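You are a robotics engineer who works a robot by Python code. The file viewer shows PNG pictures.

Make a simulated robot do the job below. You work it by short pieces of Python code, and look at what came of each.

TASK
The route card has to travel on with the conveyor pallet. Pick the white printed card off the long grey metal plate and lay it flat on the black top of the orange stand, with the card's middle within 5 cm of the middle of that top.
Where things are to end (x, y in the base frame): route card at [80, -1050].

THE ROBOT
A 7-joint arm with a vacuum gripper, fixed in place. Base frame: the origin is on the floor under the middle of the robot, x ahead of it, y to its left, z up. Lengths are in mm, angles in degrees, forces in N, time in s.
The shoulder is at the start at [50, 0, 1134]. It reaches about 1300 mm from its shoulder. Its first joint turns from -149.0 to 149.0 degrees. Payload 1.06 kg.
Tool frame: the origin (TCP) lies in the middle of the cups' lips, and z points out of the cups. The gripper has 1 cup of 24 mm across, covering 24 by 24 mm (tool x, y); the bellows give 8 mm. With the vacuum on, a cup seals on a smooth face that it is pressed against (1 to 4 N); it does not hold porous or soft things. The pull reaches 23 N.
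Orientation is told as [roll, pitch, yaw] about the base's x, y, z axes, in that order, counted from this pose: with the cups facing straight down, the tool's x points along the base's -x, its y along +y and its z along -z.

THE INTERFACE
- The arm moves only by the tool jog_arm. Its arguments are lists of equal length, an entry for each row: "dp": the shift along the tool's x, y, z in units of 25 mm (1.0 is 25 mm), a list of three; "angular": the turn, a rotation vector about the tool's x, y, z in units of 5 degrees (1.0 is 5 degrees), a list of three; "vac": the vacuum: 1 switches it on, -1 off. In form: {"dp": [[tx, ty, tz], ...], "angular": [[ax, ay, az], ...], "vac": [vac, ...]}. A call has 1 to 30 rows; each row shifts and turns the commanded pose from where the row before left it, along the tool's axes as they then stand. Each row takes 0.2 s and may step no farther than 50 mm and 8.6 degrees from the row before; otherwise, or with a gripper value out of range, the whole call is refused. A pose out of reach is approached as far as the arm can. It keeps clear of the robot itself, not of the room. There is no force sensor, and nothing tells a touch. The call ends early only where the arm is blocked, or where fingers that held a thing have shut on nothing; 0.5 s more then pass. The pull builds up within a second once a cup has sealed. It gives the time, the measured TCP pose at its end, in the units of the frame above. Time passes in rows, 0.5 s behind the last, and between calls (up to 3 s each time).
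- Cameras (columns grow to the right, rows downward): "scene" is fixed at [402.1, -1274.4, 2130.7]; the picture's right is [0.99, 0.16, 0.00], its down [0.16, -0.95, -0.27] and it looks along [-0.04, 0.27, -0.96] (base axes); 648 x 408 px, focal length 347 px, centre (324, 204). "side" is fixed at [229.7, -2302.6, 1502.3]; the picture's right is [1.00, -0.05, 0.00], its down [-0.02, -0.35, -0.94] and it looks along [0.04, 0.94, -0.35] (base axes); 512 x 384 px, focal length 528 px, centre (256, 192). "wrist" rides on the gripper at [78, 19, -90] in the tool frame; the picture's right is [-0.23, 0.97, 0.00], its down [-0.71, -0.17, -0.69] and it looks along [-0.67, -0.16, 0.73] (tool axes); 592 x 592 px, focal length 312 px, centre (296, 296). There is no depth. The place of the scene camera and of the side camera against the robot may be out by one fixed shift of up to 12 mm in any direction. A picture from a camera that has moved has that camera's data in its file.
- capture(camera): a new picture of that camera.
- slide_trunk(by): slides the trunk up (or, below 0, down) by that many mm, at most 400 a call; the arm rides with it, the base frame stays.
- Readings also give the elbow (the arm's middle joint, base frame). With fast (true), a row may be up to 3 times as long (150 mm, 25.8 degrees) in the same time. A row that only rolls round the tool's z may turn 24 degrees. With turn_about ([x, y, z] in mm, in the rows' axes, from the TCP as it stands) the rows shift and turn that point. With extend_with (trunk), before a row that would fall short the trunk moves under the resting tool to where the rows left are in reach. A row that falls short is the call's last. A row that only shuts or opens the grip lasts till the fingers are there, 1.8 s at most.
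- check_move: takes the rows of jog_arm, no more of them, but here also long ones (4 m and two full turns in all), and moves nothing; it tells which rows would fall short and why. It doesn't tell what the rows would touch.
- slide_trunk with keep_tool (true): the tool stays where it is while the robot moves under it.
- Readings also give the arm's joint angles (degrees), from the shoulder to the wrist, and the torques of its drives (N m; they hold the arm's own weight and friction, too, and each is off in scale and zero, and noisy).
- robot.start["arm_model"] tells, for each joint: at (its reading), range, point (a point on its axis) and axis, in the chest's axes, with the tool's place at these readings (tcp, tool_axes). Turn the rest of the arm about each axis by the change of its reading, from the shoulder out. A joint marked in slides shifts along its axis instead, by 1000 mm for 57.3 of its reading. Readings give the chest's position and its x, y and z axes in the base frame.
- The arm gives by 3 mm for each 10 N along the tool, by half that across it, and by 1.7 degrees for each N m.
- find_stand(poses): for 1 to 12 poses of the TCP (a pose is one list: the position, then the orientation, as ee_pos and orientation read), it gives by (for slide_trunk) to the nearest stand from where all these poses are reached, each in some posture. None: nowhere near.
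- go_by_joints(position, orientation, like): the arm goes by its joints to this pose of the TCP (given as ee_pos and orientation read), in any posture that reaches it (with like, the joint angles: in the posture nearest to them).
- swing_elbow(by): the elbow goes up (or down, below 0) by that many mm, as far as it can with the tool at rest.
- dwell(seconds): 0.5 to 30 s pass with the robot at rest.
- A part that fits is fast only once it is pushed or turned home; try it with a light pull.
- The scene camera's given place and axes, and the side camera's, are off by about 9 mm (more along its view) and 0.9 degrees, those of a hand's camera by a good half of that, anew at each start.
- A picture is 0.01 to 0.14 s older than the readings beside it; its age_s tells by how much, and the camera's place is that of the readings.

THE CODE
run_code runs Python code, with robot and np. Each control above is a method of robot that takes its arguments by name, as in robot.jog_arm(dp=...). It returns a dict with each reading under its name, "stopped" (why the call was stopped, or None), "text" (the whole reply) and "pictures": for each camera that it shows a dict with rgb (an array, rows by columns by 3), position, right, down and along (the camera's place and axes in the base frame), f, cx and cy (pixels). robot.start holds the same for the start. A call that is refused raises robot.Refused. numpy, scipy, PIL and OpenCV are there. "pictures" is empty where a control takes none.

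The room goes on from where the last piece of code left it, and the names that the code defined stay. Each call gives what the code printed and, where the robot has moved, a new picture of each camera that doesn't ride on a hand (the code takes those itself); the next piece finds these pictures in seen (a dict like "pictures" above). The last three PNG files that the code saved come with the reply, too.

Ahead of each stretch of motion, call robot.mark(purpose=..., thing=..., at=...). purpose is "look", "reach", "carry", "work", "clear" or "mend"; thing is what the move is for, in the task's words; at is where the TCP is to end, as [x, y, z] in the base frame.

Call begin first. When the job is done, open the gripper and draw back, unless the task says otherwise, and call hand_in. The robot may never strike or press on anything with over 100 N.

Request:
begin()

```text
The code runs in /workdir/runs/start0.
t: 0.0
ee_pos: [-189.3, -760.1, 1193.8]
orientation: [0.1, 0.1, 0.0]
joint angles: [107.5, 107.6, 10.0, 10.3, 0.0, -107.6, -107.6]
joint torques: [1.3, 29.49, 10.07, 4.0, 0.25, 0.09, 0.21]
elbow: [-160.2, -666.7, 1356.8]
trunk travel left (down, up): [-629.0, 81.0]
chest position: [1.0, 0.6, 1133.7]
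chest axes: [[1.0, 0.0004, 0.0], [-0.0004, 1.0, 0.0001], [0.0, -0.0001, 1.0]]
at 0 s; pictures: scene, side
```

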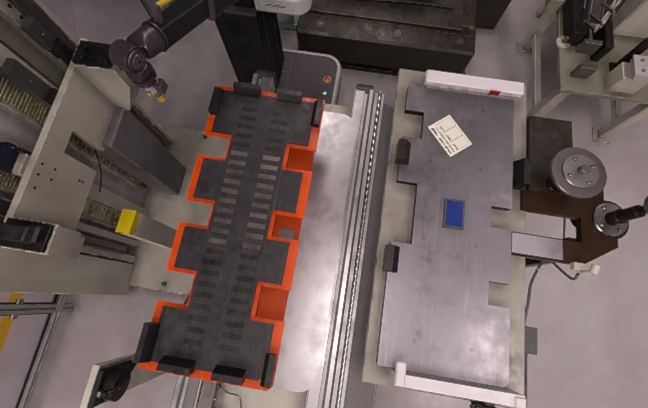

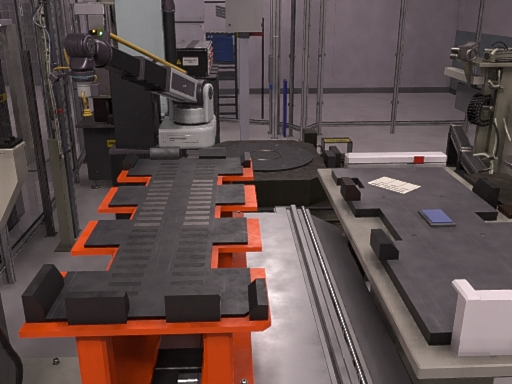

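```python
import numpy as np, cv2
from PIL import Image
print(robot.start.keys())
print(robot.start['text'])
print(robot.start['arm_model'])
P=robot.start['pictures']
for k,v in P.items():
    print(k,{a:b for a,b in v.items() if a!='rgb'})
    Image.fromarray(v['rgb']).resize((v['rgb'].shape[1]*2,v['rgb'].shape[0]*2),Image.LANCZOS).save(f'{k}0.png')
w=robot.capture(camera='wrist')
print(w['text'])
v=w['pictures']['wrist']
print({a:b for a,b in v.items() if a!='rgb'})
Image.fromarray(v['rgb']).save('wrist0.png')
W0=v
```

```text
dict_keys(['stopped', 'text', 't', 'ee_pos', 'orientation', 'joint angles', 'joint torques', 'elbow', 'trunk travel left (down, up)', 'chest position', 'chest axes', 'pictures', 'arm_model'])
t: 0.0
ee_pos: [-189.3, -760.1, 1193.8]
orientation: [0.1, 0.1, 0.0]
joint angles: [107.5, 107.6, 10.0, 10.3, 0.0, -107.6, -107.6]
joint torques: [1.3, 29.49, 10.07, 4.0, 0.25, 0.09, 0.21]
elbow: [-160.2, -666.7, 1356.8]
trunk travel left (down, up): [-629.0, 81.0]
chest position: [1.0, 0.6, 1133.7]
chest axes: [[1.0, 0.0004, 0.0], [-0.0004, 1.0, 0.0001], [0.0, -0.0001, 1.0]]
{'at': [107.53, 107.58, 10.0, 10.35, 0.0, -107.57, -107.55], 'range': [[-147.0, 147.0], [38.0, 138.0], [0.0, 18.0], [0.0, 18.0], [-164.0, 164.0], [-115.0, 115.0], [-172.0, 172.0]], 'point': [[50.0, 0.1, -129.9], [50.1, 0.1, 0.1], [-103.5, -485.8, 161.5], [-161.1, -668.2, 222.1], [-161.1, -668.2, 222.1], [-189.8, -759.1, 252.3], [-189.8, -759.1, 187.3]], 'axis': [[0.0, -0.0001, -1.0], [-0.9536, 0.3012, 0.0], [-0.2872, -0.909, 0.3021], [-0.2872, -0.909, 0.3021], [-0.2872, -0.909, 0.3021], [-0.9535, 0.3012, 0.0], [-0.0001, -0.0001, -1.0]], 'slides': [False, False, True, True, False, False, False], 'tcp': [-189.8, -759.2, 59.3], 'tool_axes': [[-1.0, -0.0003, 0.0001], [-0.0003, 1.0, -0.0001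], [-0.0001, -0.0001, -1.0]]}
scene {'position': array([  402.1, -1274.4,  2130.7]), 'right': array([0.9864, 0.1641, 0.    ]), 'down': array([ 0.158 , -0.95  , -0.2695]), 'along': array([-0.0442,  0.2658, -0.963 ]), 'f': 347.1, 'cx': 324.0, 'cy': 204.0, 'age_s': 0.032}
wrist {'position': array([-266.8, -740.3, 1282.2]), 'right': array([ 2.339e-01,  9.723e-01, -3.000e-04]), 'down': array([ 0.708 , -0.17  ,  0.6854]), 'along': array([ 0.6664, -0.1606, -0.7281]), 'f': 312.1, 'cx': 296.0, 'cy': 296.0, 'age_s': 0.025}
side {'position': array([  229.7, -2302.6,  1502.3]), 'right': array([ 0.9989, -0.0477,  0.    ]), 'down': array([-0.0165, -0.3451, -0.9384]), 'along': array([ 0.0447,  0.9373, -0.3455]), 'f': 527.5, 'cx': 256.0, 'cy': 192.0, 'age_s': 0.042}
taken
{'position': array([-266.8, -740.3, 1282.2]), 'right': array([ 2.339e-01,  9.723e-01, -3.000e-04]), 'down': array([ 0.708 , -0.17  ,  0.6854]), 'along': array([ 0.6664, -0.1606, -0.7281]), 'f': 312.1, 'cx': 296.0, 'cy': 296.0, 'age_s': 0.025}
at 0 s; pictures: scene0.png, side0.png, wrist0.png
```

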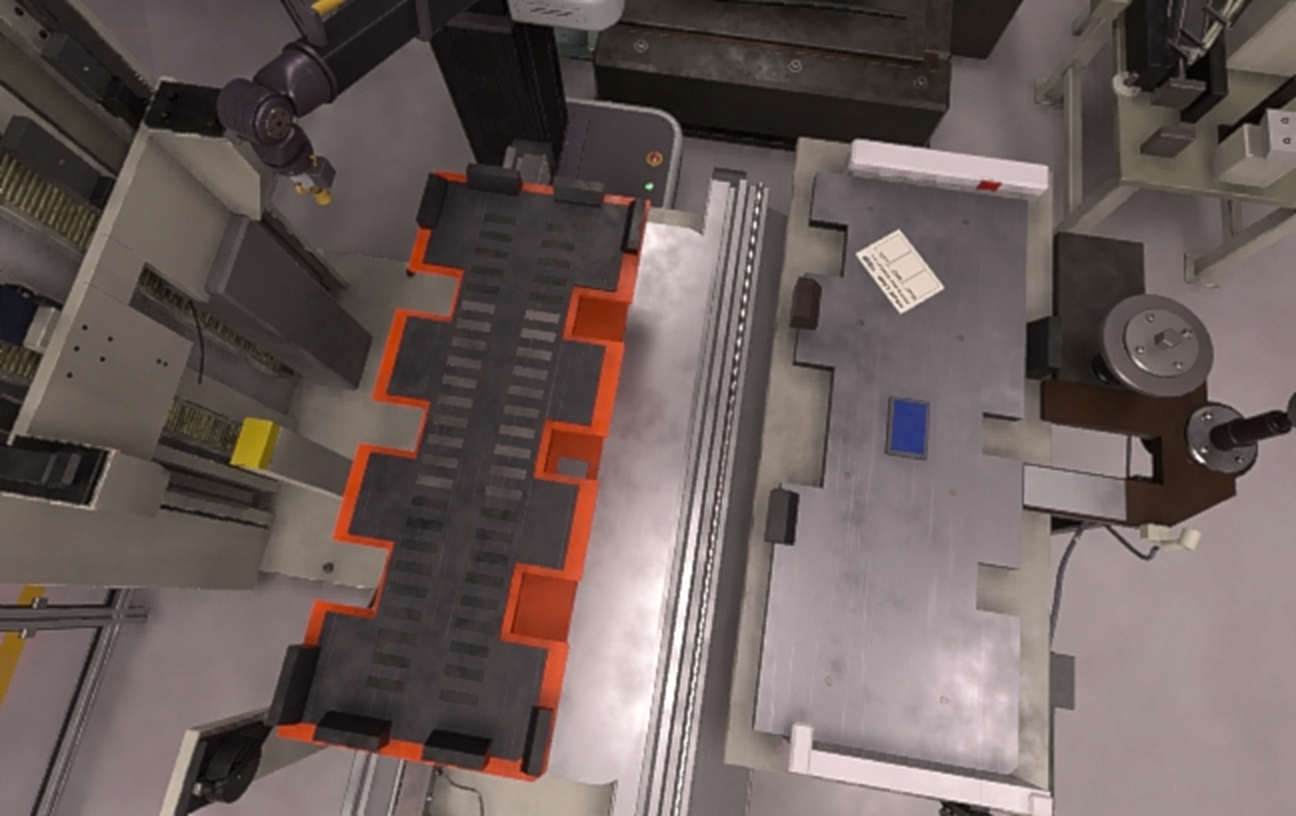

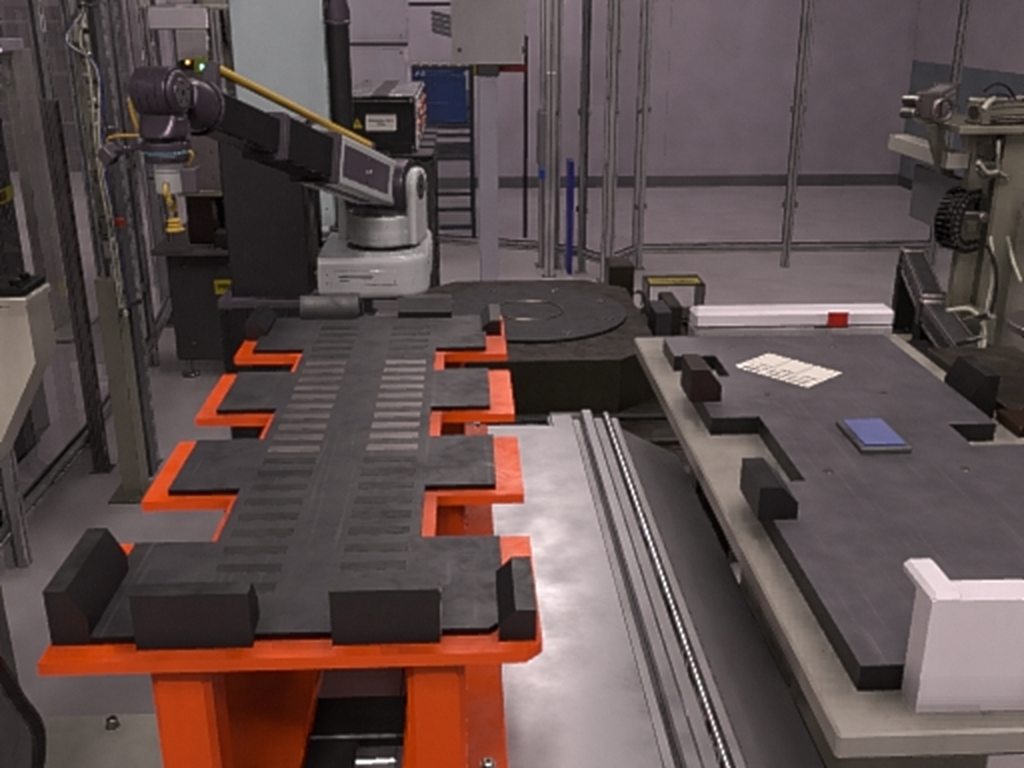

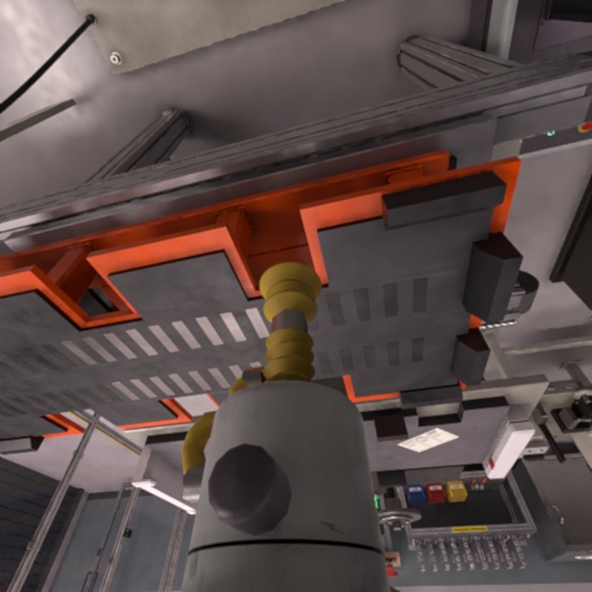

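```python
def crop(v,x0,y0,x1,y1,s,name):
    im=Image.fromarray(v['rgb']).crop((x0,y0,x1,y1)).resize(((x1-x0)*s,(y1-y0)*s),Image.BICUBIC)
    im.save(name)
crop(P['scene'],410,100,490,170,12,'a.png')
crop(P['side'],355,165,435,205,12,'b.png')
crop(W0,385,415,465,465,12,'c.png')
```

```text
at 0 s; pictures: a.png, b.png, c.png
```

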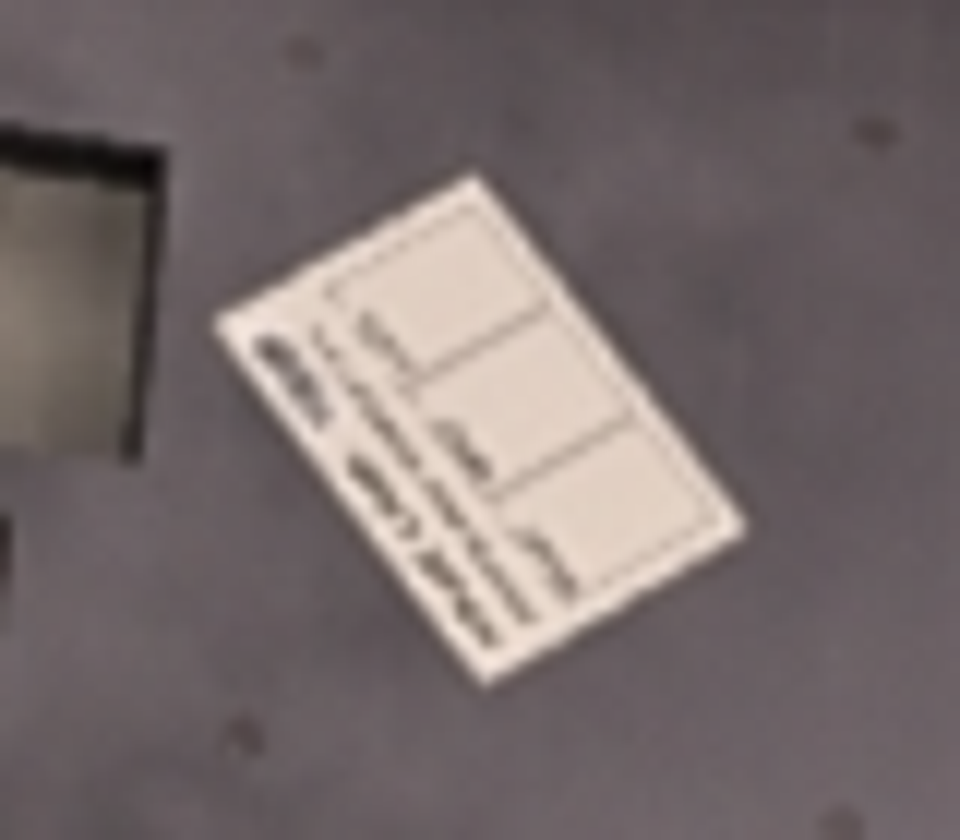

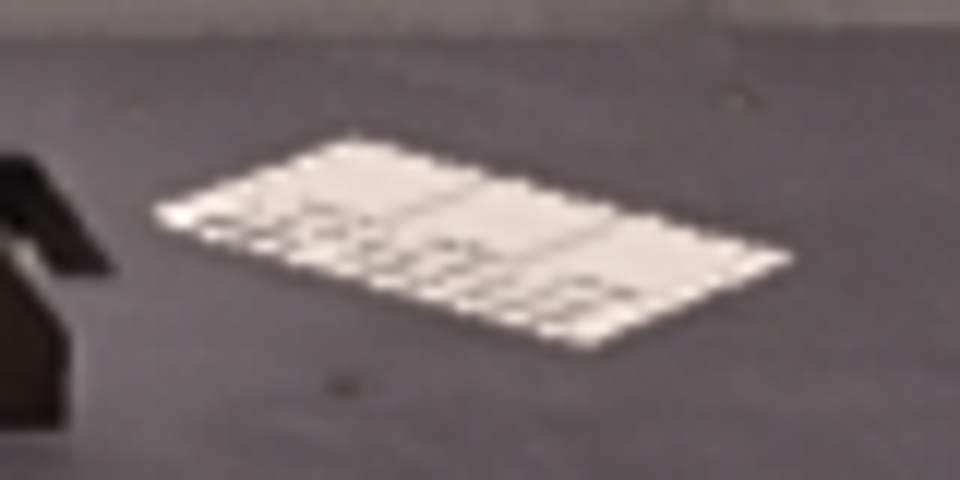

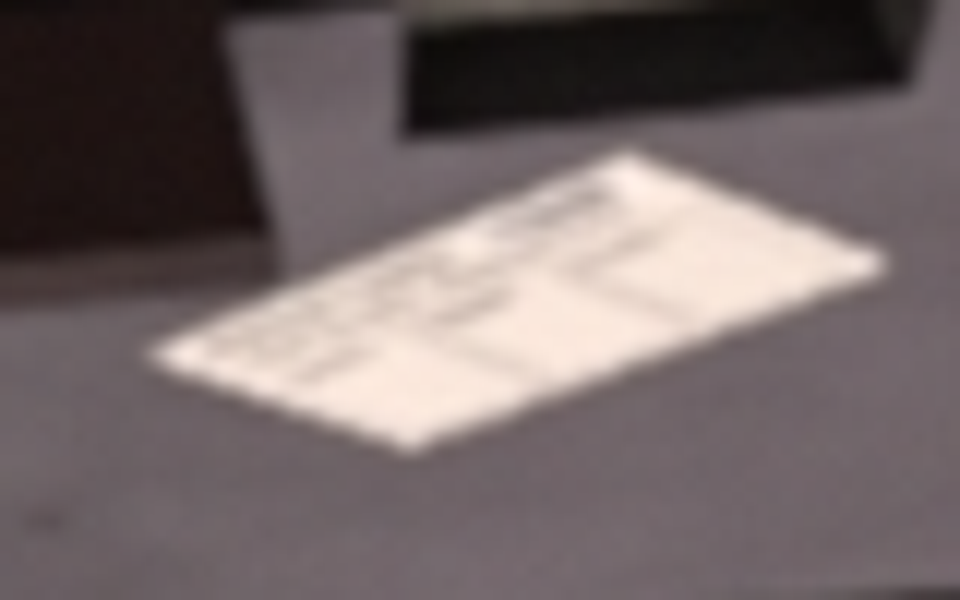

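```python
def ray(v,uv):
    d=v['along']+v['right']*(uv[0]-v['cx'])/v['f']+v['down']*(uv[1]-v['cy'])/v['f']
    return np.array(v['position'],float),d/np.linalg.norm(d)
def tri(obs):
    A=np.zeros((3,3));b=np.zeros(3)
    R=[ray(v,uv) for v,uv in obs]
    for o,d in R:
        M=np.eye(3)-np.outer(d,d);A+=M;b+=M@o
    p=np.linalg.solve(A,b)
    return p,[round(np.linalg.norm(np.cross(p-o,d)),1) for o,d in R]
def proj(v,p):
    q=np.array(p)-v['position'];z=q@v['along']
    return np.array([v['cx']+v['f']*(q@v['right'])/z,v['cy']+v['f']*(q@v['down'])/z])
def onz(v,uv,z):
    o,d=ray(v,uv);return o+d*(z-o[2])/d[2]
np.set_printoptions(precision=1,suppress=True)
cs=np.array([[212,322],[474,170],[750,530],[485,690]])/12+[410,100]
cd=np.array([[146,213],[355,133],[802,256],[590,352]])/12+[355,165]
cw=np.array([[628,146],[895,265],[412,457],[140,355]])/12+[385,415]
for i in range(4):
    print(tri([(P['scene'],cs[i]),(P['side'],cd[i])]),tri([(P['scene'],cs[i]),(W0,cw[i])]),tri([(P['side'],cd[i]),(W0,cw[i])]),tri([(P['scene'],cs[i]),(P['side'],cd[i]),(W0,cw[i])]))
tcp=np.array(robot.start['ee_pos'])
for k in P: print(k,proj(P[k],tcp))
crop(P['scene'],130,70,350,400,4,'a.png')
crop(P['side'],10,130,290,350,4,'b.png')
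crop(W0,0,130,560,460,2,'c.png')
```

```text
(array([ 704.4, -549.2,  884. ]), [np.float64(5.2), np.float64(5.2)]) (array([ 698.6, -551.1,  885.8]), [np.float64(1.5), np.float64(1.5)]) (array([ 709. , -550.1,  882.6]), [np.float64(1.8), np.float64(1.8)]) (array([ 704.1, -550.3,  883.9]), [np.float64(5.2), np.float64(5.2), np.float64(1.5)])
(array([ 786.6, -478.3,  883.9]), [np.float64(5.5), np.float64(5.5)]) (array([ 779.5, -482.1,  888.3]), [np.float64(1.6), np.float64(1.6)]) (array([ 791.4, -480.5,  883.9]), [np.float64(0.9), np.float64(0.9)]) (array([ 786. , -480.8,  885.2]), [np.float64(5.8), np.float64(5.3), np.float64(1.1)])
(array([ 885.2, -595.3,  883.3]), [np.float64(5.9), np.float64(5.9)]) (array([ 876.7, -598.2,  889.5]), [np.float64(0.6), np.float64(0.6)]) (array([ 890.8, -597. ,  884.4]), [np.float64(0.1), np.float64(0.1)]) (array([ 884.4, -597.4,  885.5]), [np.float64(6.3), np.float64(5.8), np.float64(1.1)])
(array([ 802.6, -664.7,  881.1]), [np.float64(4.3), np.float64(4.3)]) (array([ 796.1, -668.2,  886.9]), [np.float64(1.3), np.float64(1.3)]) (array([ 805.8, -668.6,  882.8]), [np.float64(0.1), np.float64(0.1)]) (array([ 801.7, -667.8,  883.6]), [np.float64(4.9), np.float64(4.2), np.float64(1.2)])
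scene [161.4  96.6]
wrist [293.1 289.8]
side [ 86.7 110.9]
at 0 s; pictures: a.png, b.png, c.png
```

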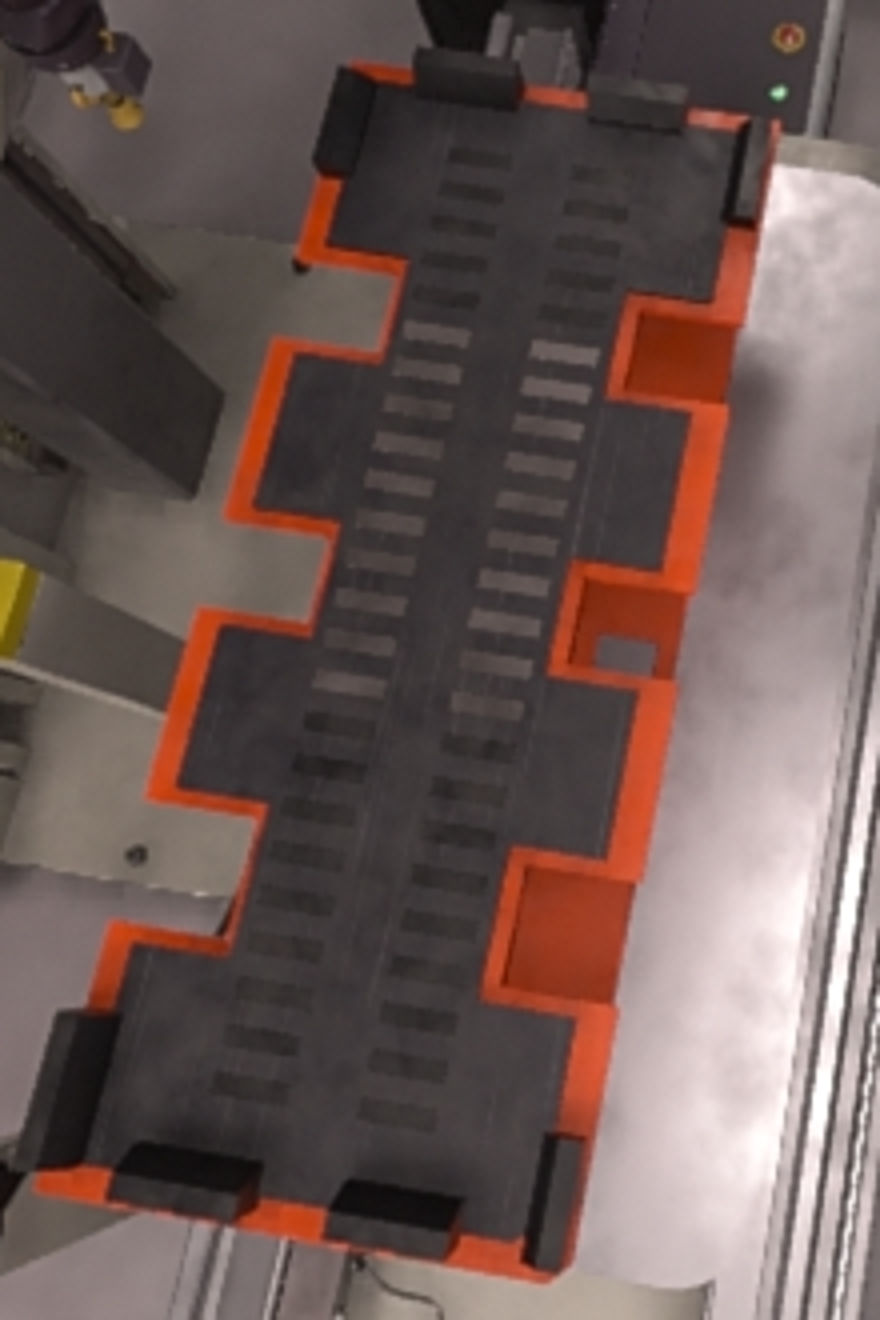

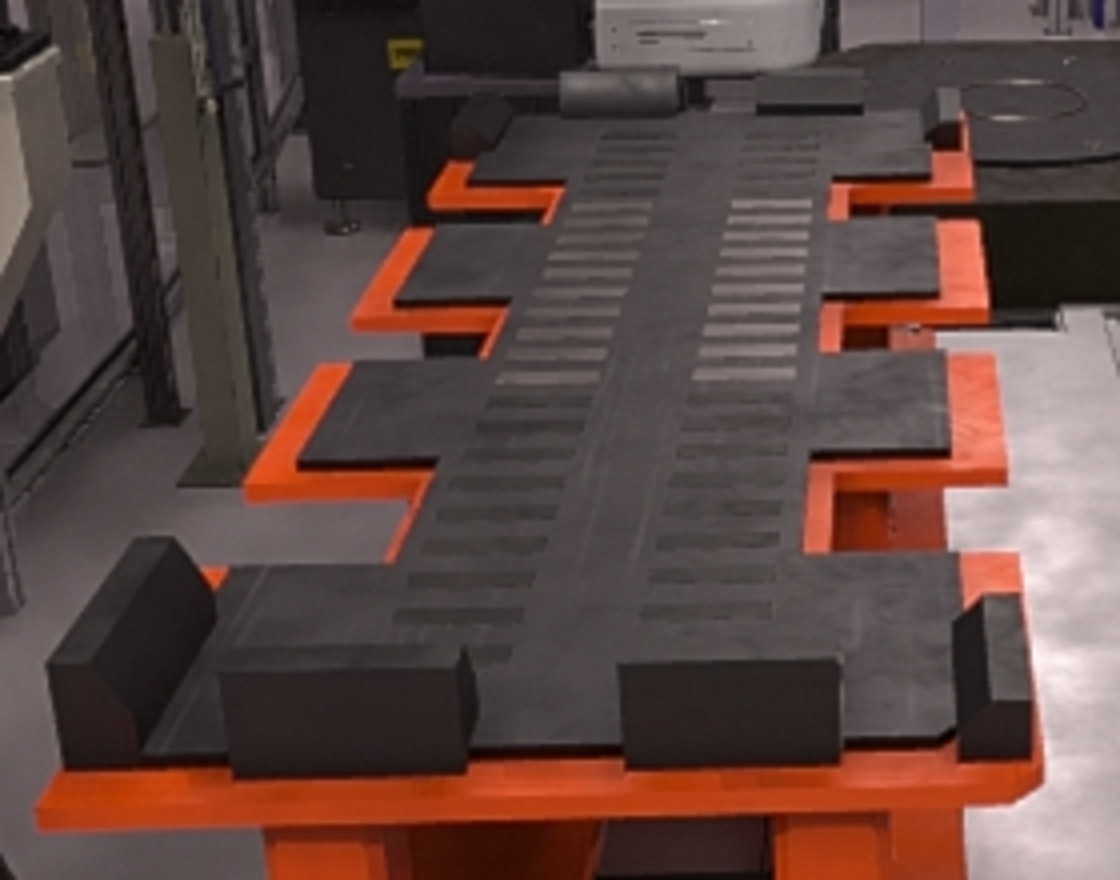

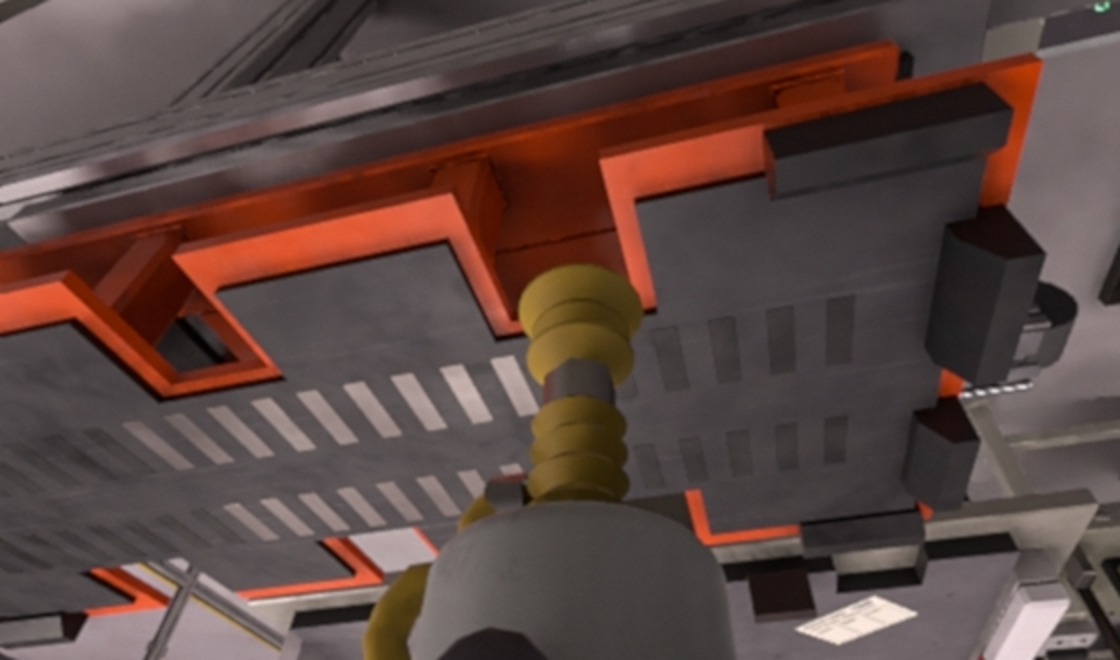

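```python
S=dict(L1n=(328,245),L2f=(295,352),L2n=(254,510),L3f=(220,626),L3n=(178,785),L4f=(132,945),R1n=(713,300),R2f=(690,411),R2n=(663,570),R3f=(637,690),R3n=(606,857),R4f=(574,1018))
D=dict(L1n=(468,180),L2f=(433,227),L2n=(395,301),L3f=(352,362),L3n=(298,461),L4f=(228,567),R1n=(931,174),R2f=(936,219),R2n=(939,292),R3f=(946,350),R3n=(951,451),R4f=(959,552))
Wp=dict(L1n=(637,203),L2f=(447,243),L2n=(217,291),L3f=(75,322),R1n=(712,533),R3f=(355,577))
S={k:np.array(v)/4+[130,70] for k,v in S.items()}
D={k:np.array(v)/4+[10,130] for k,v in D.items()}
Wp={k:np.array(v)/2+[0,130] for k,v in Wp.items()}
pts=[]
for k in S:
    p,e=tri([(P['scene'],S[k]),(P['side'],D[k])]);pts.append(p)
    s=f'{k} {p} {e[0]}'
    if k in Wp:
        p,e=tri([(P['scene'],S[k]),(P['side'],D[k]),(W0,Wp[k])]); s+=f'  3: {p} {np.array(e)}'
    print(s)
print(np.mean(pts,0))
print(robot.find_stand(poses=[[794,-574,884,0,0,0],[794,-574,1000,0,0,0],[80,-1050,950,0,0,0],[80,-1050,1050,0,0,0]])['text'])
crop(P['scene'],100,20,200,120,8,'a.png')
crop(P['side'],40,20,140,130,8,'b.png')
```

```text
L1n [ -91.7 -758.8  995.9] 1.4  3: [ -91.2 -758.9  996.3] [1.6 1.3 0.8]
L2f [ -96.2 -864.3  995.1] 0.0  3: [ -94.  -865.5  997.5] [1.  2.6 3. ]
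L2n [  -92.2 -1011.7   996.7] 0.5  3: [  -91.4 -1011.5   997. ] [1.2 0.7 1.5]
L3f [  -94.7 -1114.3   997.4] 0.9  3: [  -92.7 -1113.3   997.6] [1.3 3.  4.1]
L3n [  -93.5 -1246.7   995.6] 0.9
L4f [  -94.  -1372.5   999.2] 1.8
R1n [ 260.6 -754.2  993.5] 2.1  3: [ 261.  -756.   995.7] [2.4 2.4 1.3]
R2f [ 260.6 -862.   994.8] 3.1
R2n [  261.3 -1005.8   993.9] 0.6
R3f [  261.1 -1110.2   996.9] 2.2  3: [  261.5 -1109.9   997.6] [2.6 2.  1.3]
R3n [  260.7 -1245.6   993.4] 1.1
R4f [  260.7 -1368.8   997.1] 1.1
[   83.5 -1059.6   995.8]
by: None
at 0 s; pictures: scene, side, a.png, b.png
```

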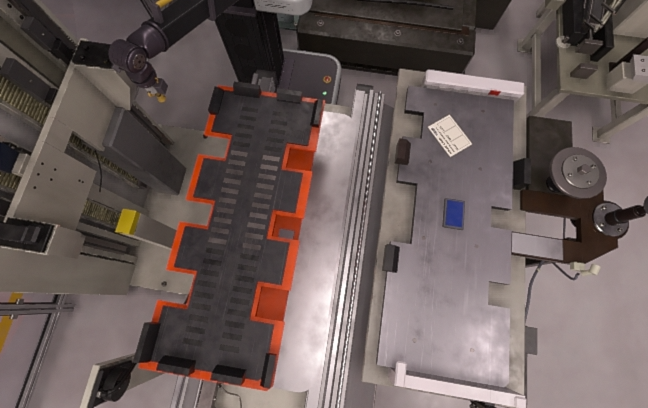

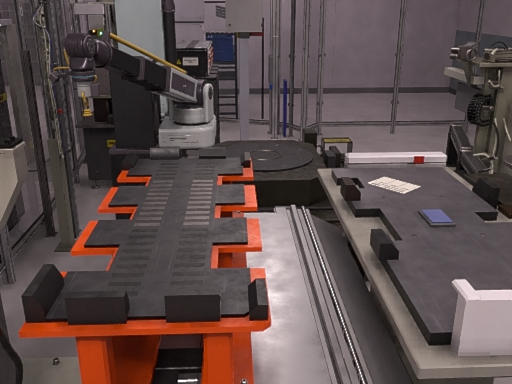

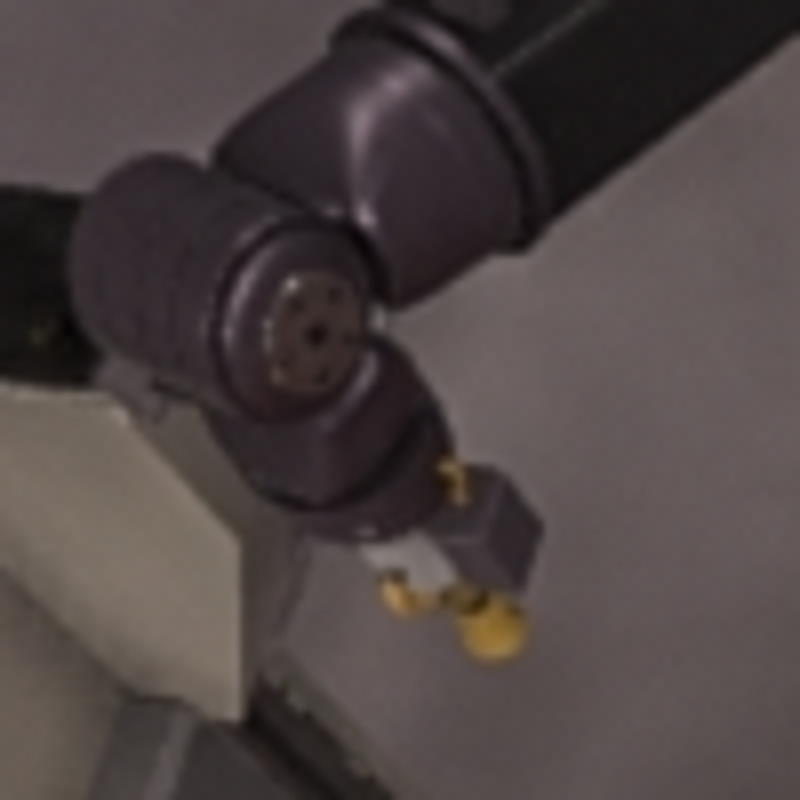

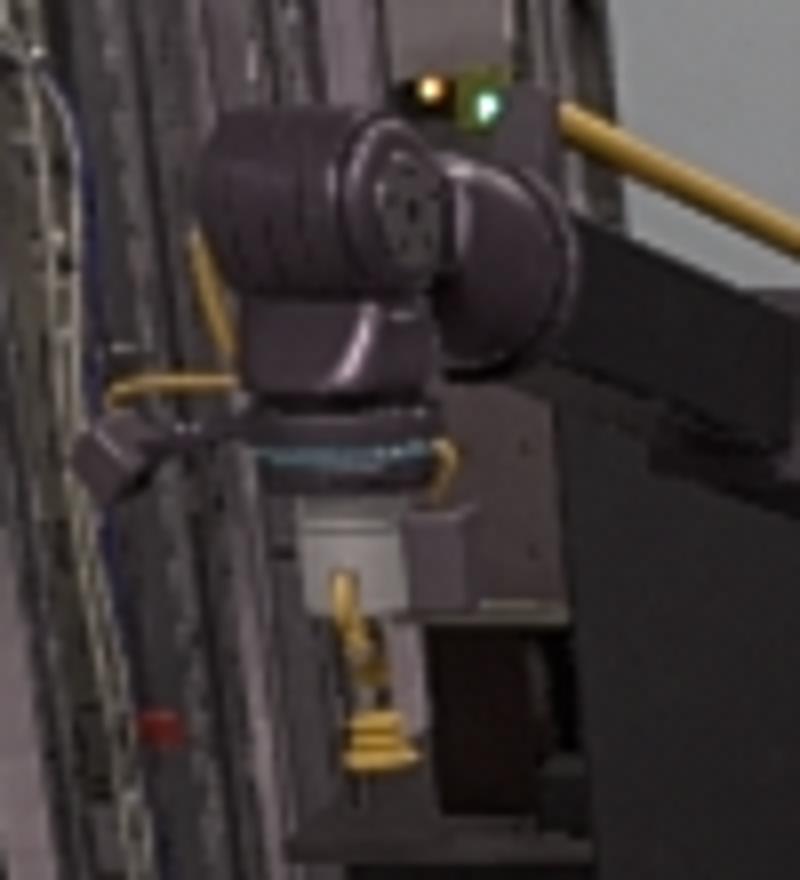

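```python
for p in [[794,-574,884,0,0,0],[794,-574,1000,0,0,0],[80,-1050,950,0,0,0],[80,-1050,1000,0,0,0],[80,-1050,1050,0,0,0],[80,-1050,1150,0,0,0]]:
    print(p,robot.find_stand(poses=[p])['text'])
def b2t(d): return [-d[0]/25,d[1]/25,-d[2]/25]
way=np.array([tcp,[400,-700,1150],[794,-574,1000],[794,-574,884],[794,-574,1000],[600,-720,1100],[80,-1050,1080],[80,-1050,996]])
dp=[b2t(d) for d in np.diff(way,axis=0)]
print(robot.check_move(dp=dp,angular=[[0,0,0]]*len(dp),vac=[-1]*len(dp))['text'])
crop(W0,245,250,335,340,10,'a.png')
crop(P['side'],72,100,102,125,30,'b.png')
crop(P['scene'],145,85,175,110,30,'c.png')
```

```text
[794, -574, 884, 0, 0, 0] by: 0.0
[794, -574, 1000, 0, 0, 0] by: 0.0
[80, -1050, 950, 0, 0, 0] by: None
[80, -1050, 1000, 0, 0, 0] by: None
[80, -1050, 1050, 0, 0, 0] by: None
[80, -1050, 1150, 0, 0, 0] by: None
every row is in reach
at 0 s; pictures: scene, side, a.png, b.png, c.png
```

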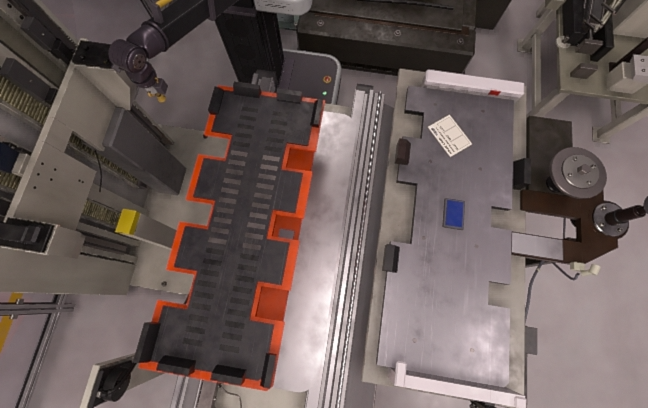

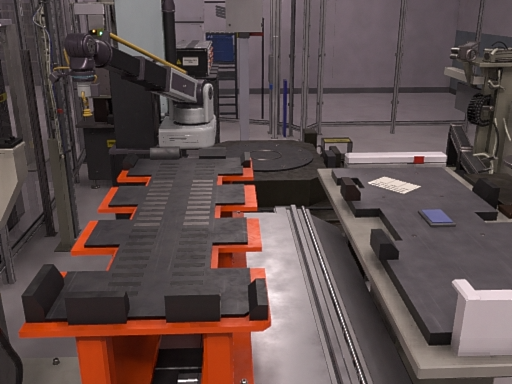

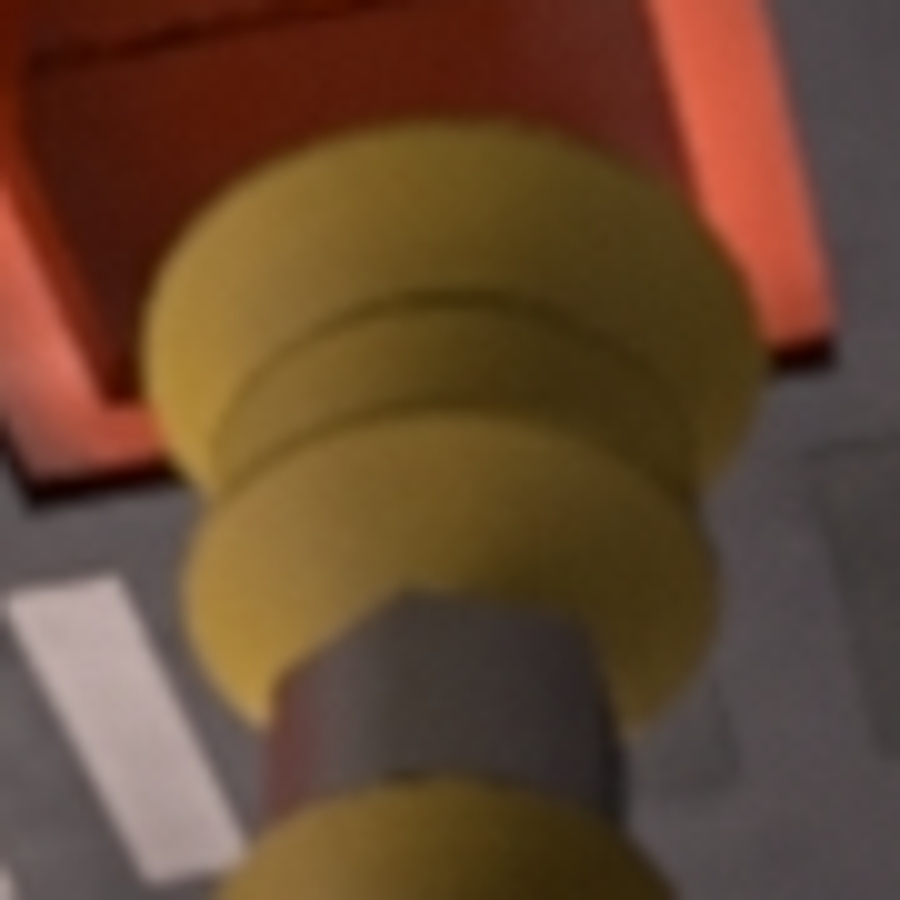

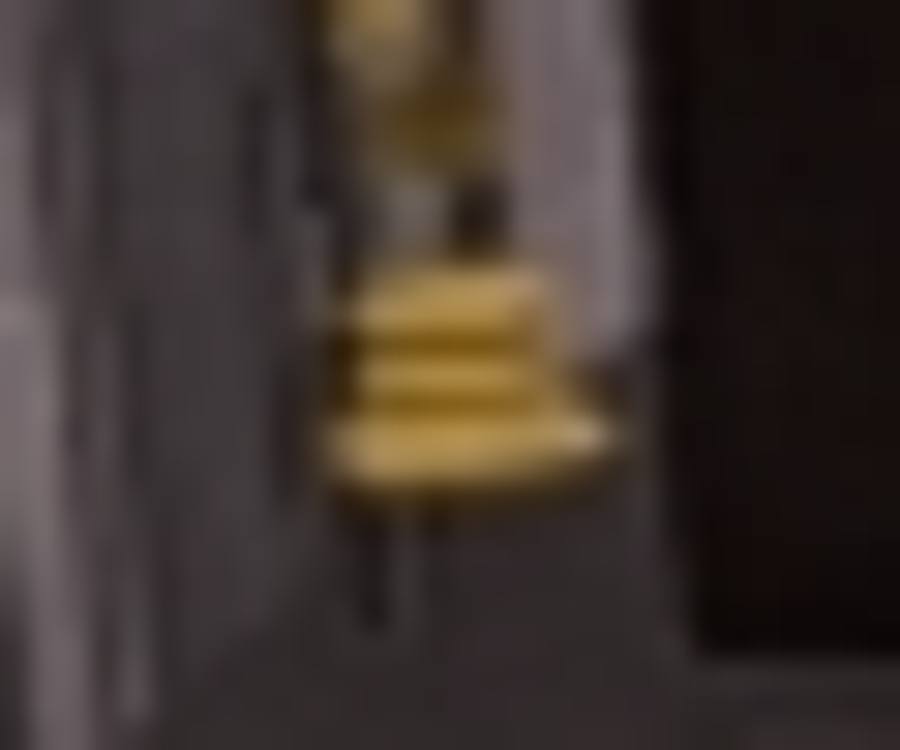

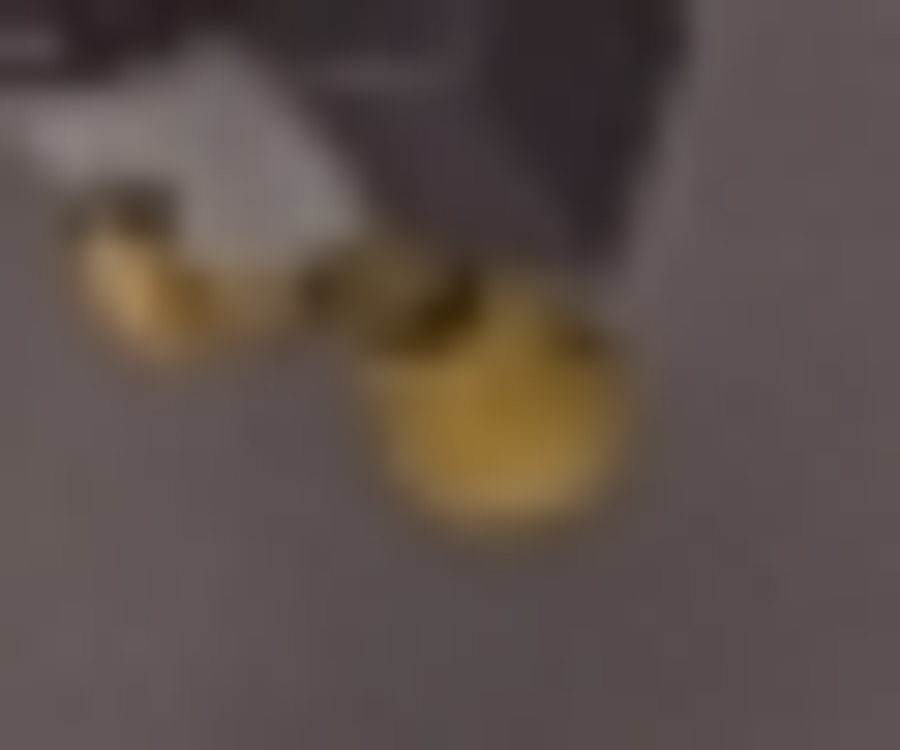

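```python
from scipy.optimize import least_squares
from scipy.spatial.transform import Rotation as Rot
def adj(v,x):
    B=np.array([v['right'],v['down'],v['along']]).T
    B2=B@Rot.from_rotvec(np.radians(x[3:6])).as_matrix()
    u=dict(v);u['position']=v['position']+B@x[:3];u['right'],u['down'],u['along']=B2.T
    return u
OBS=[] # (cam name, view, point name, uv, sigma)
for i in range(4):
    OBS+=[('scene',P['scene'],f'c{i}',cs[i],.4),('side',P['side'],f'c{i}',cd[i],.6),('wrist',W0,f'c{i}',cw[i],.5)]
for k in S:
    OBS+=[('scene',P['scene'],k,S[k],.6),('side',P['side'],k,D[k],.6)]
    if k in Wp: OBS.append(('wrist',W0,k,Wp[k],1.0))
KNOWN={'t0':tcp.copy()}
OBS+=[('scene',P['scene'],'t0',np.array([161.9,99.2]),.5),('side',P['side'],'t0',np.array([87.5,115.0]),.5),('wrist',W0,'t0',np.array([290.4,287.6]),2)]
def BA(extra=None):
    names=sorted({o[2] for o in OBS if o[2] not in KNOWN})
    x0=np.zeros(18+3*len(names))
    for j,n in enumerate(names):
        x0[18+3*j:21+3*j]=tri([(o[1],o[3]) for o in OBS if o[2]==n])[0]
    ci={'scene':0,'side':6,'wrist':12}
    sig=np.array([9,9,12,.7,.7,.7]*2+[3.5,3.5,4,.4,.4,.4])
    def pts(x):
        d={n:x[18+3*j:21+3*j] for j,n in enumerate(names)};d.update(KNOWN);return d
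    def res(x):
        d=pts(x);r=[x[:18]/sig]
        for c,v,n,uv,s in OBS:
            r.append((proj(adj(v,x[ci[c]:ci[c]+6]),d[n])-uv)/s)
        if extra: r.append(extra(d))
        return np.concatenate(r)
    s=least_squares(res,x0,loss='soft_l1',f_scale=2)
    sd=np.sqrt(np.diag(np.linalg.inv(s.jac.T@s.jac)))
    return {c:s.x[i:i+6] for c,i in ci.items()},pts(s.x),{n:sd[18+3*j:21+3*j] for j,n in enumerate(names)},s
def level(d):
    z=np.array([d[k][2] for k in S]);c=np.array([d[f'c{i}'][2] for i in range(4)])
    return np.r_[(z-z.mean())/.5,(c-c.mean())/.3]
CAM,PT,SD,s=BA(level)
np.set_printoptions(precision=2,suppress=True)
print(CAM,s.cost)
for k in SD: print(k,PT[k],SD[k])
C=np.array([PT[f'c{i}'] for i in range(4)]);print(C.mean(0),np.linalg.norm(C-np.roll(C,1,0),axis=1))
print(np.mean([PT[k] for k in S],0))
sc=adj(P['scene'],CAM['scene']);sdv=adj(P['side'],CAM['side'])
print('white block',tri([(sc,(426,72)),(sdv,(346,153))]))
print('stand block',tri([(sc,np.array([752,120])/4+[130,70]),(sdv,np.array([938,88])/4+[10,130])]))
```

```text
{'scene': array([ 0.82, -0.19, -6.13,  0.16, -0.05,  0.28]), 'side': array([ 1.88,  0.32, 11.43,  0.42, -0.25,  0.04]), 'wrist': array([ 1.25,  0.9 , -8.77, -0.23, -0.  ,  0.23])} 16.064158440609173
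L1n [ -93.88 -755.71 1005.49] [1.53 1.56 1.97]
L2f [ -95.78 -862.17 1005.67] [1.56 1.63 1.96]
L2n [  -93.96 -1007.81  1005.5 ] [1.8  2.35 1.96]
L3f [  -94.96 -1108.63  1005.53] [2.07 2.99 1.96]
L3n [  -93.6  -1243.5   1005.47] [2.51 3.65 1.99]
L4f [  -95.1  -1367.21  1005.75] [2.88 4.35 1.99]
R1n [ 258.58 -754.51 1005.54] [3.29 2.81 1.98]
R2f [ 258.71 -860.84 1005.54] [3.25 3.26 1.99]
R2n [  258.95 -1005.1   1005.47] [3.27 3.37 2.  ]
R3f [  259.17 -1108.35  1005.68] [3.3  3.48 2.01]
R3n [  258.77 -1244.84  1005.35] [3.44 4.21 2.  ]
R4f [  258.81 -1366.12  1005.6 ] [3.65 4.72 2.  ]
c0 [ 698.16 -552.04  897.93] [6.38 5.14 3.68]
c1 [ 780.34 -482.22  898.02] [7.07 5.78 3.68]
c2 [ 877.72 -598.5   898.05] [7.72 5.7  3.69]
c3 [ 794.92 -669.23  897.95] [7.   5.12 3.68]
[ 787.78 -575.5   897.99] [151.97 107.84 151.67 108.89]
[   82.14 -1057.07  1005.55]
white block (array([ 662.43, -341.14,  949.24]), [np.float64(1.9), np.float64(1.9)])
stand block (array([ 266.82, -581.43, 1025.37]), [np.float64(0.6), np.float64(0.6)])
at 0 s; pictures: none, as the robot has not moved
```

```python
R0=np.diag([-1.,1,-1])
def Rtool(yaw): return Rot.from_euler('z',yaw,degrees=True).as_matrix()@R0
def bez(ctrl,n,ramp=0.25):
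    from math import comb
    ctrl=np.array(ctrl,float);m=len(ctrl)-1
    t=np.linspace(0,1,2001)[:,None]
    c=sum(comb(m,i)*t**i*(1-t)**(m-i)*ctrl[i] for i in range(m+1))
    L=np.r_[0,np.cumsum(np.linalg.norm(np.diff(c,axis=0),axis=1))]
    u=(np.arange(n)+.5)/n
    v=np.sin(np.pi/2*np.minimum(1,np.minimum(u,1-u)/ramp))
    f=np.r_[0,np.cumsum(v)]/v.sum()
    return np.array([np.interp(f*L[-1],L,c[:,k]) for k in range(3)]).T,f
def rows(path,yaws):
    dp=[(Rtool(yaws[i]).T@(path[i+1]-path[i])/25).tolist() for i in range(len(path)-1)]
    an=[[0,0,float(-(yaws[i+1]-yaws[i])/5)] for i in range(len(path)-1)]
    return dp,an
hover=np.array([788,-575,955.])
path,f=bez([tcp,[300,-680,1194],[788,-575,1170],hover],28,.22)
dp,an=rows(path,np.zeros(len(path)))
print(np.linalg.norm(dp,axis=1).max()*25);print(path[::3])
ck=robot.check_move(dp=dp,angular=an,vac=[-1]*len(dp))['text'];print(ck)
if 'every row is in reach' in ck and np.linalg.norm(dp,axis=1).max()<2:
    robot.mark(purpose='reach',thing='route card',at=[788,-575,898])
    r=robot.jog_arm(dp=dp,angular=an,vac=[-1]*len(dp));print(r['text'])
    W1=robot.capture(camera='wrist')['pictures']['wrist'];r1=r
    print({a:b for a,b in W1.items() if a!='rgb'})
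    crop(W1,0,0,592,592,2,'a.png')
```

```text
46.090861031646035
[[-189.3  -760.1  1193.8 ]
 [-139.48 -751.86 1193.73]
 [ -17.9  -731.08 1192.6 ]
 [ 118.18 -706.84 1189.03]
 [ 253.96 -681.72 1181.82]
 [ 389.18 -655.87 1169.05]
 [ 523.1  -629.51 1147.22]
 [ 653.04 -603.2  1108.6 ]
 [ 760.39 -580.87 1034.86]
 [ 787.88 -575.03  960.86]]
every row is in reach
t: 6.1
ee_pos: [787.3, -574.0, 953.0]
orientation: [0.1, 0.1, 0.0]
joint angles: [38.0, 90.8, 12.9, 13.1, 0.0, -90.8, -38.0]
joint torques: [1.3, 34.54, -0.55, -1.24, 0.29, 0.11, 0.13]
elbow: [707.6, -515.2, 1146.8]
joints allow a turn about the tool's z of: [210.0, -130.0]
trunk travel left (down, up): [-629.0, 81.0]
chest position: [1.1, 0.6, 1133.7]
chest axes: [[1.0, 0.0, -0.0001], [0.0, 1.0, 0.0001], [0.0001, -0.0001, 1.0]]
{'position': array([ 709.5, -556.1, 1043.7]), 'right': array([0.23, 0.97, 0.  ]), 'down': array([ 0.71, -0.17,  0.68]), 'along': array([ 0.67, -0.16, -0.73]), 'f': 312.1, 'cx': 296.0, 'cy': 296.0, 'age_s': 0.03}
at 6 s; pictures: scene, side, a.png
```

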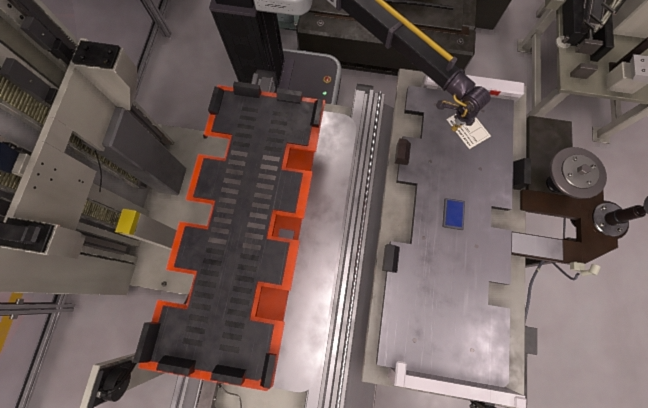

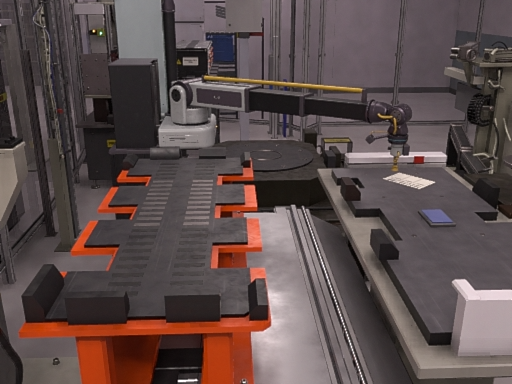

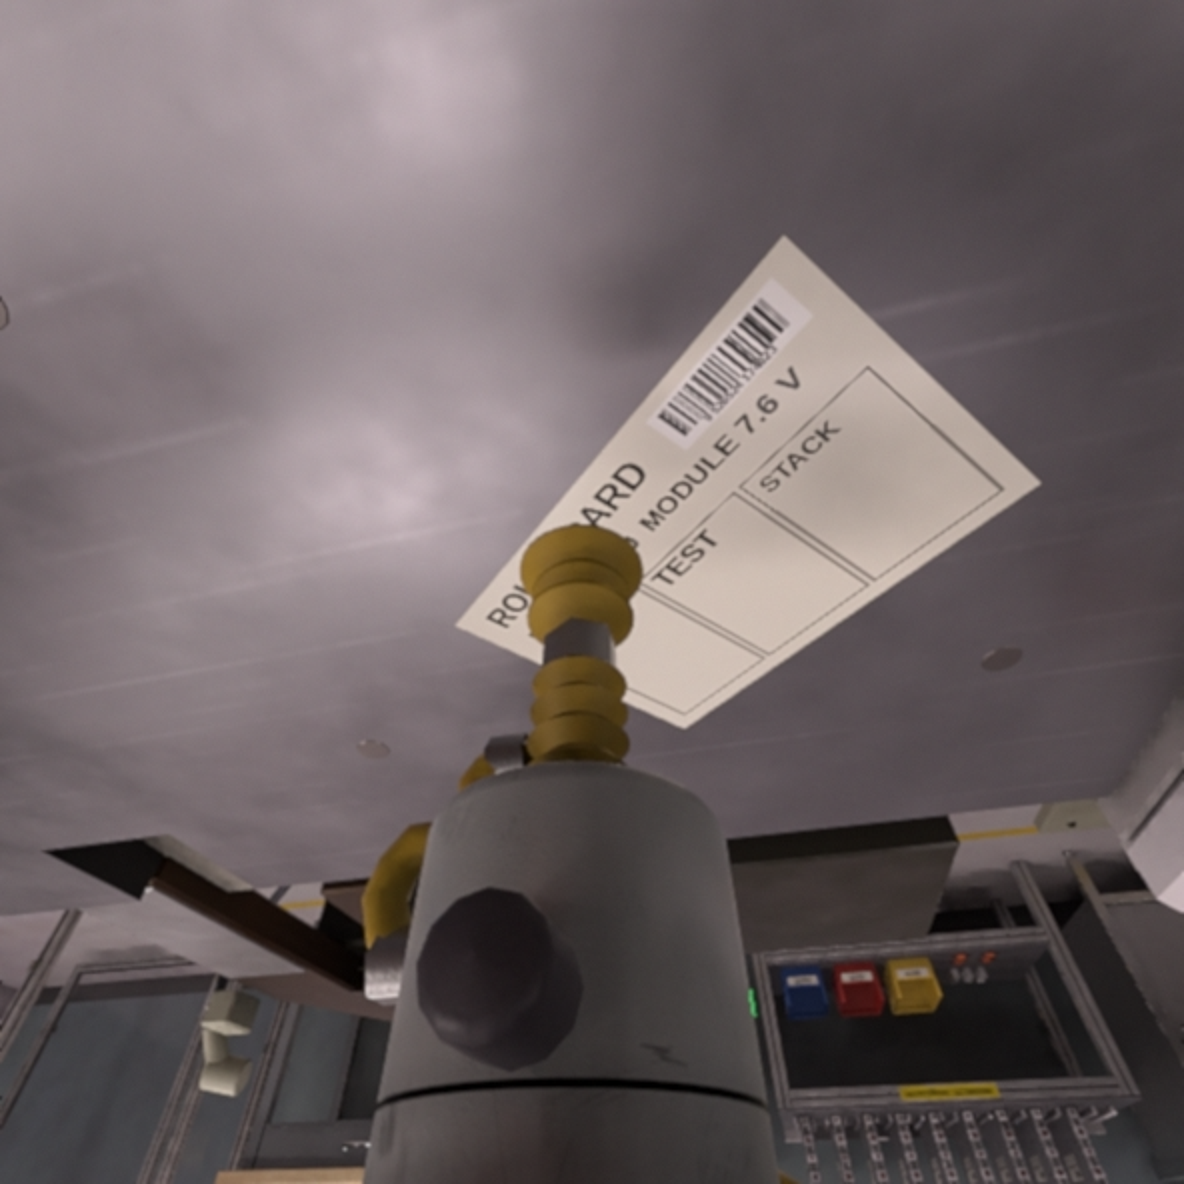

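```python
S1=seen['scene'];D1=seen['side']
W1b=robot.capture(camera='wrist')['pictures']['wrist']
print(np.abs(cv2.GaussianBlur(W1b['rgb'].astype(np.float32)-W1['rgb'].astype(np.float32),(0,0),1.5)).max())
crop(S1,425,95,505,165,12,'a.png')
crop(D1,370,150,450,205,12,'b.png')
crop(W1b,210,100,540,380,4,'c.png')
```

```text
151.7757
at 6 s; pictures: a.png, b.png, c.png
```

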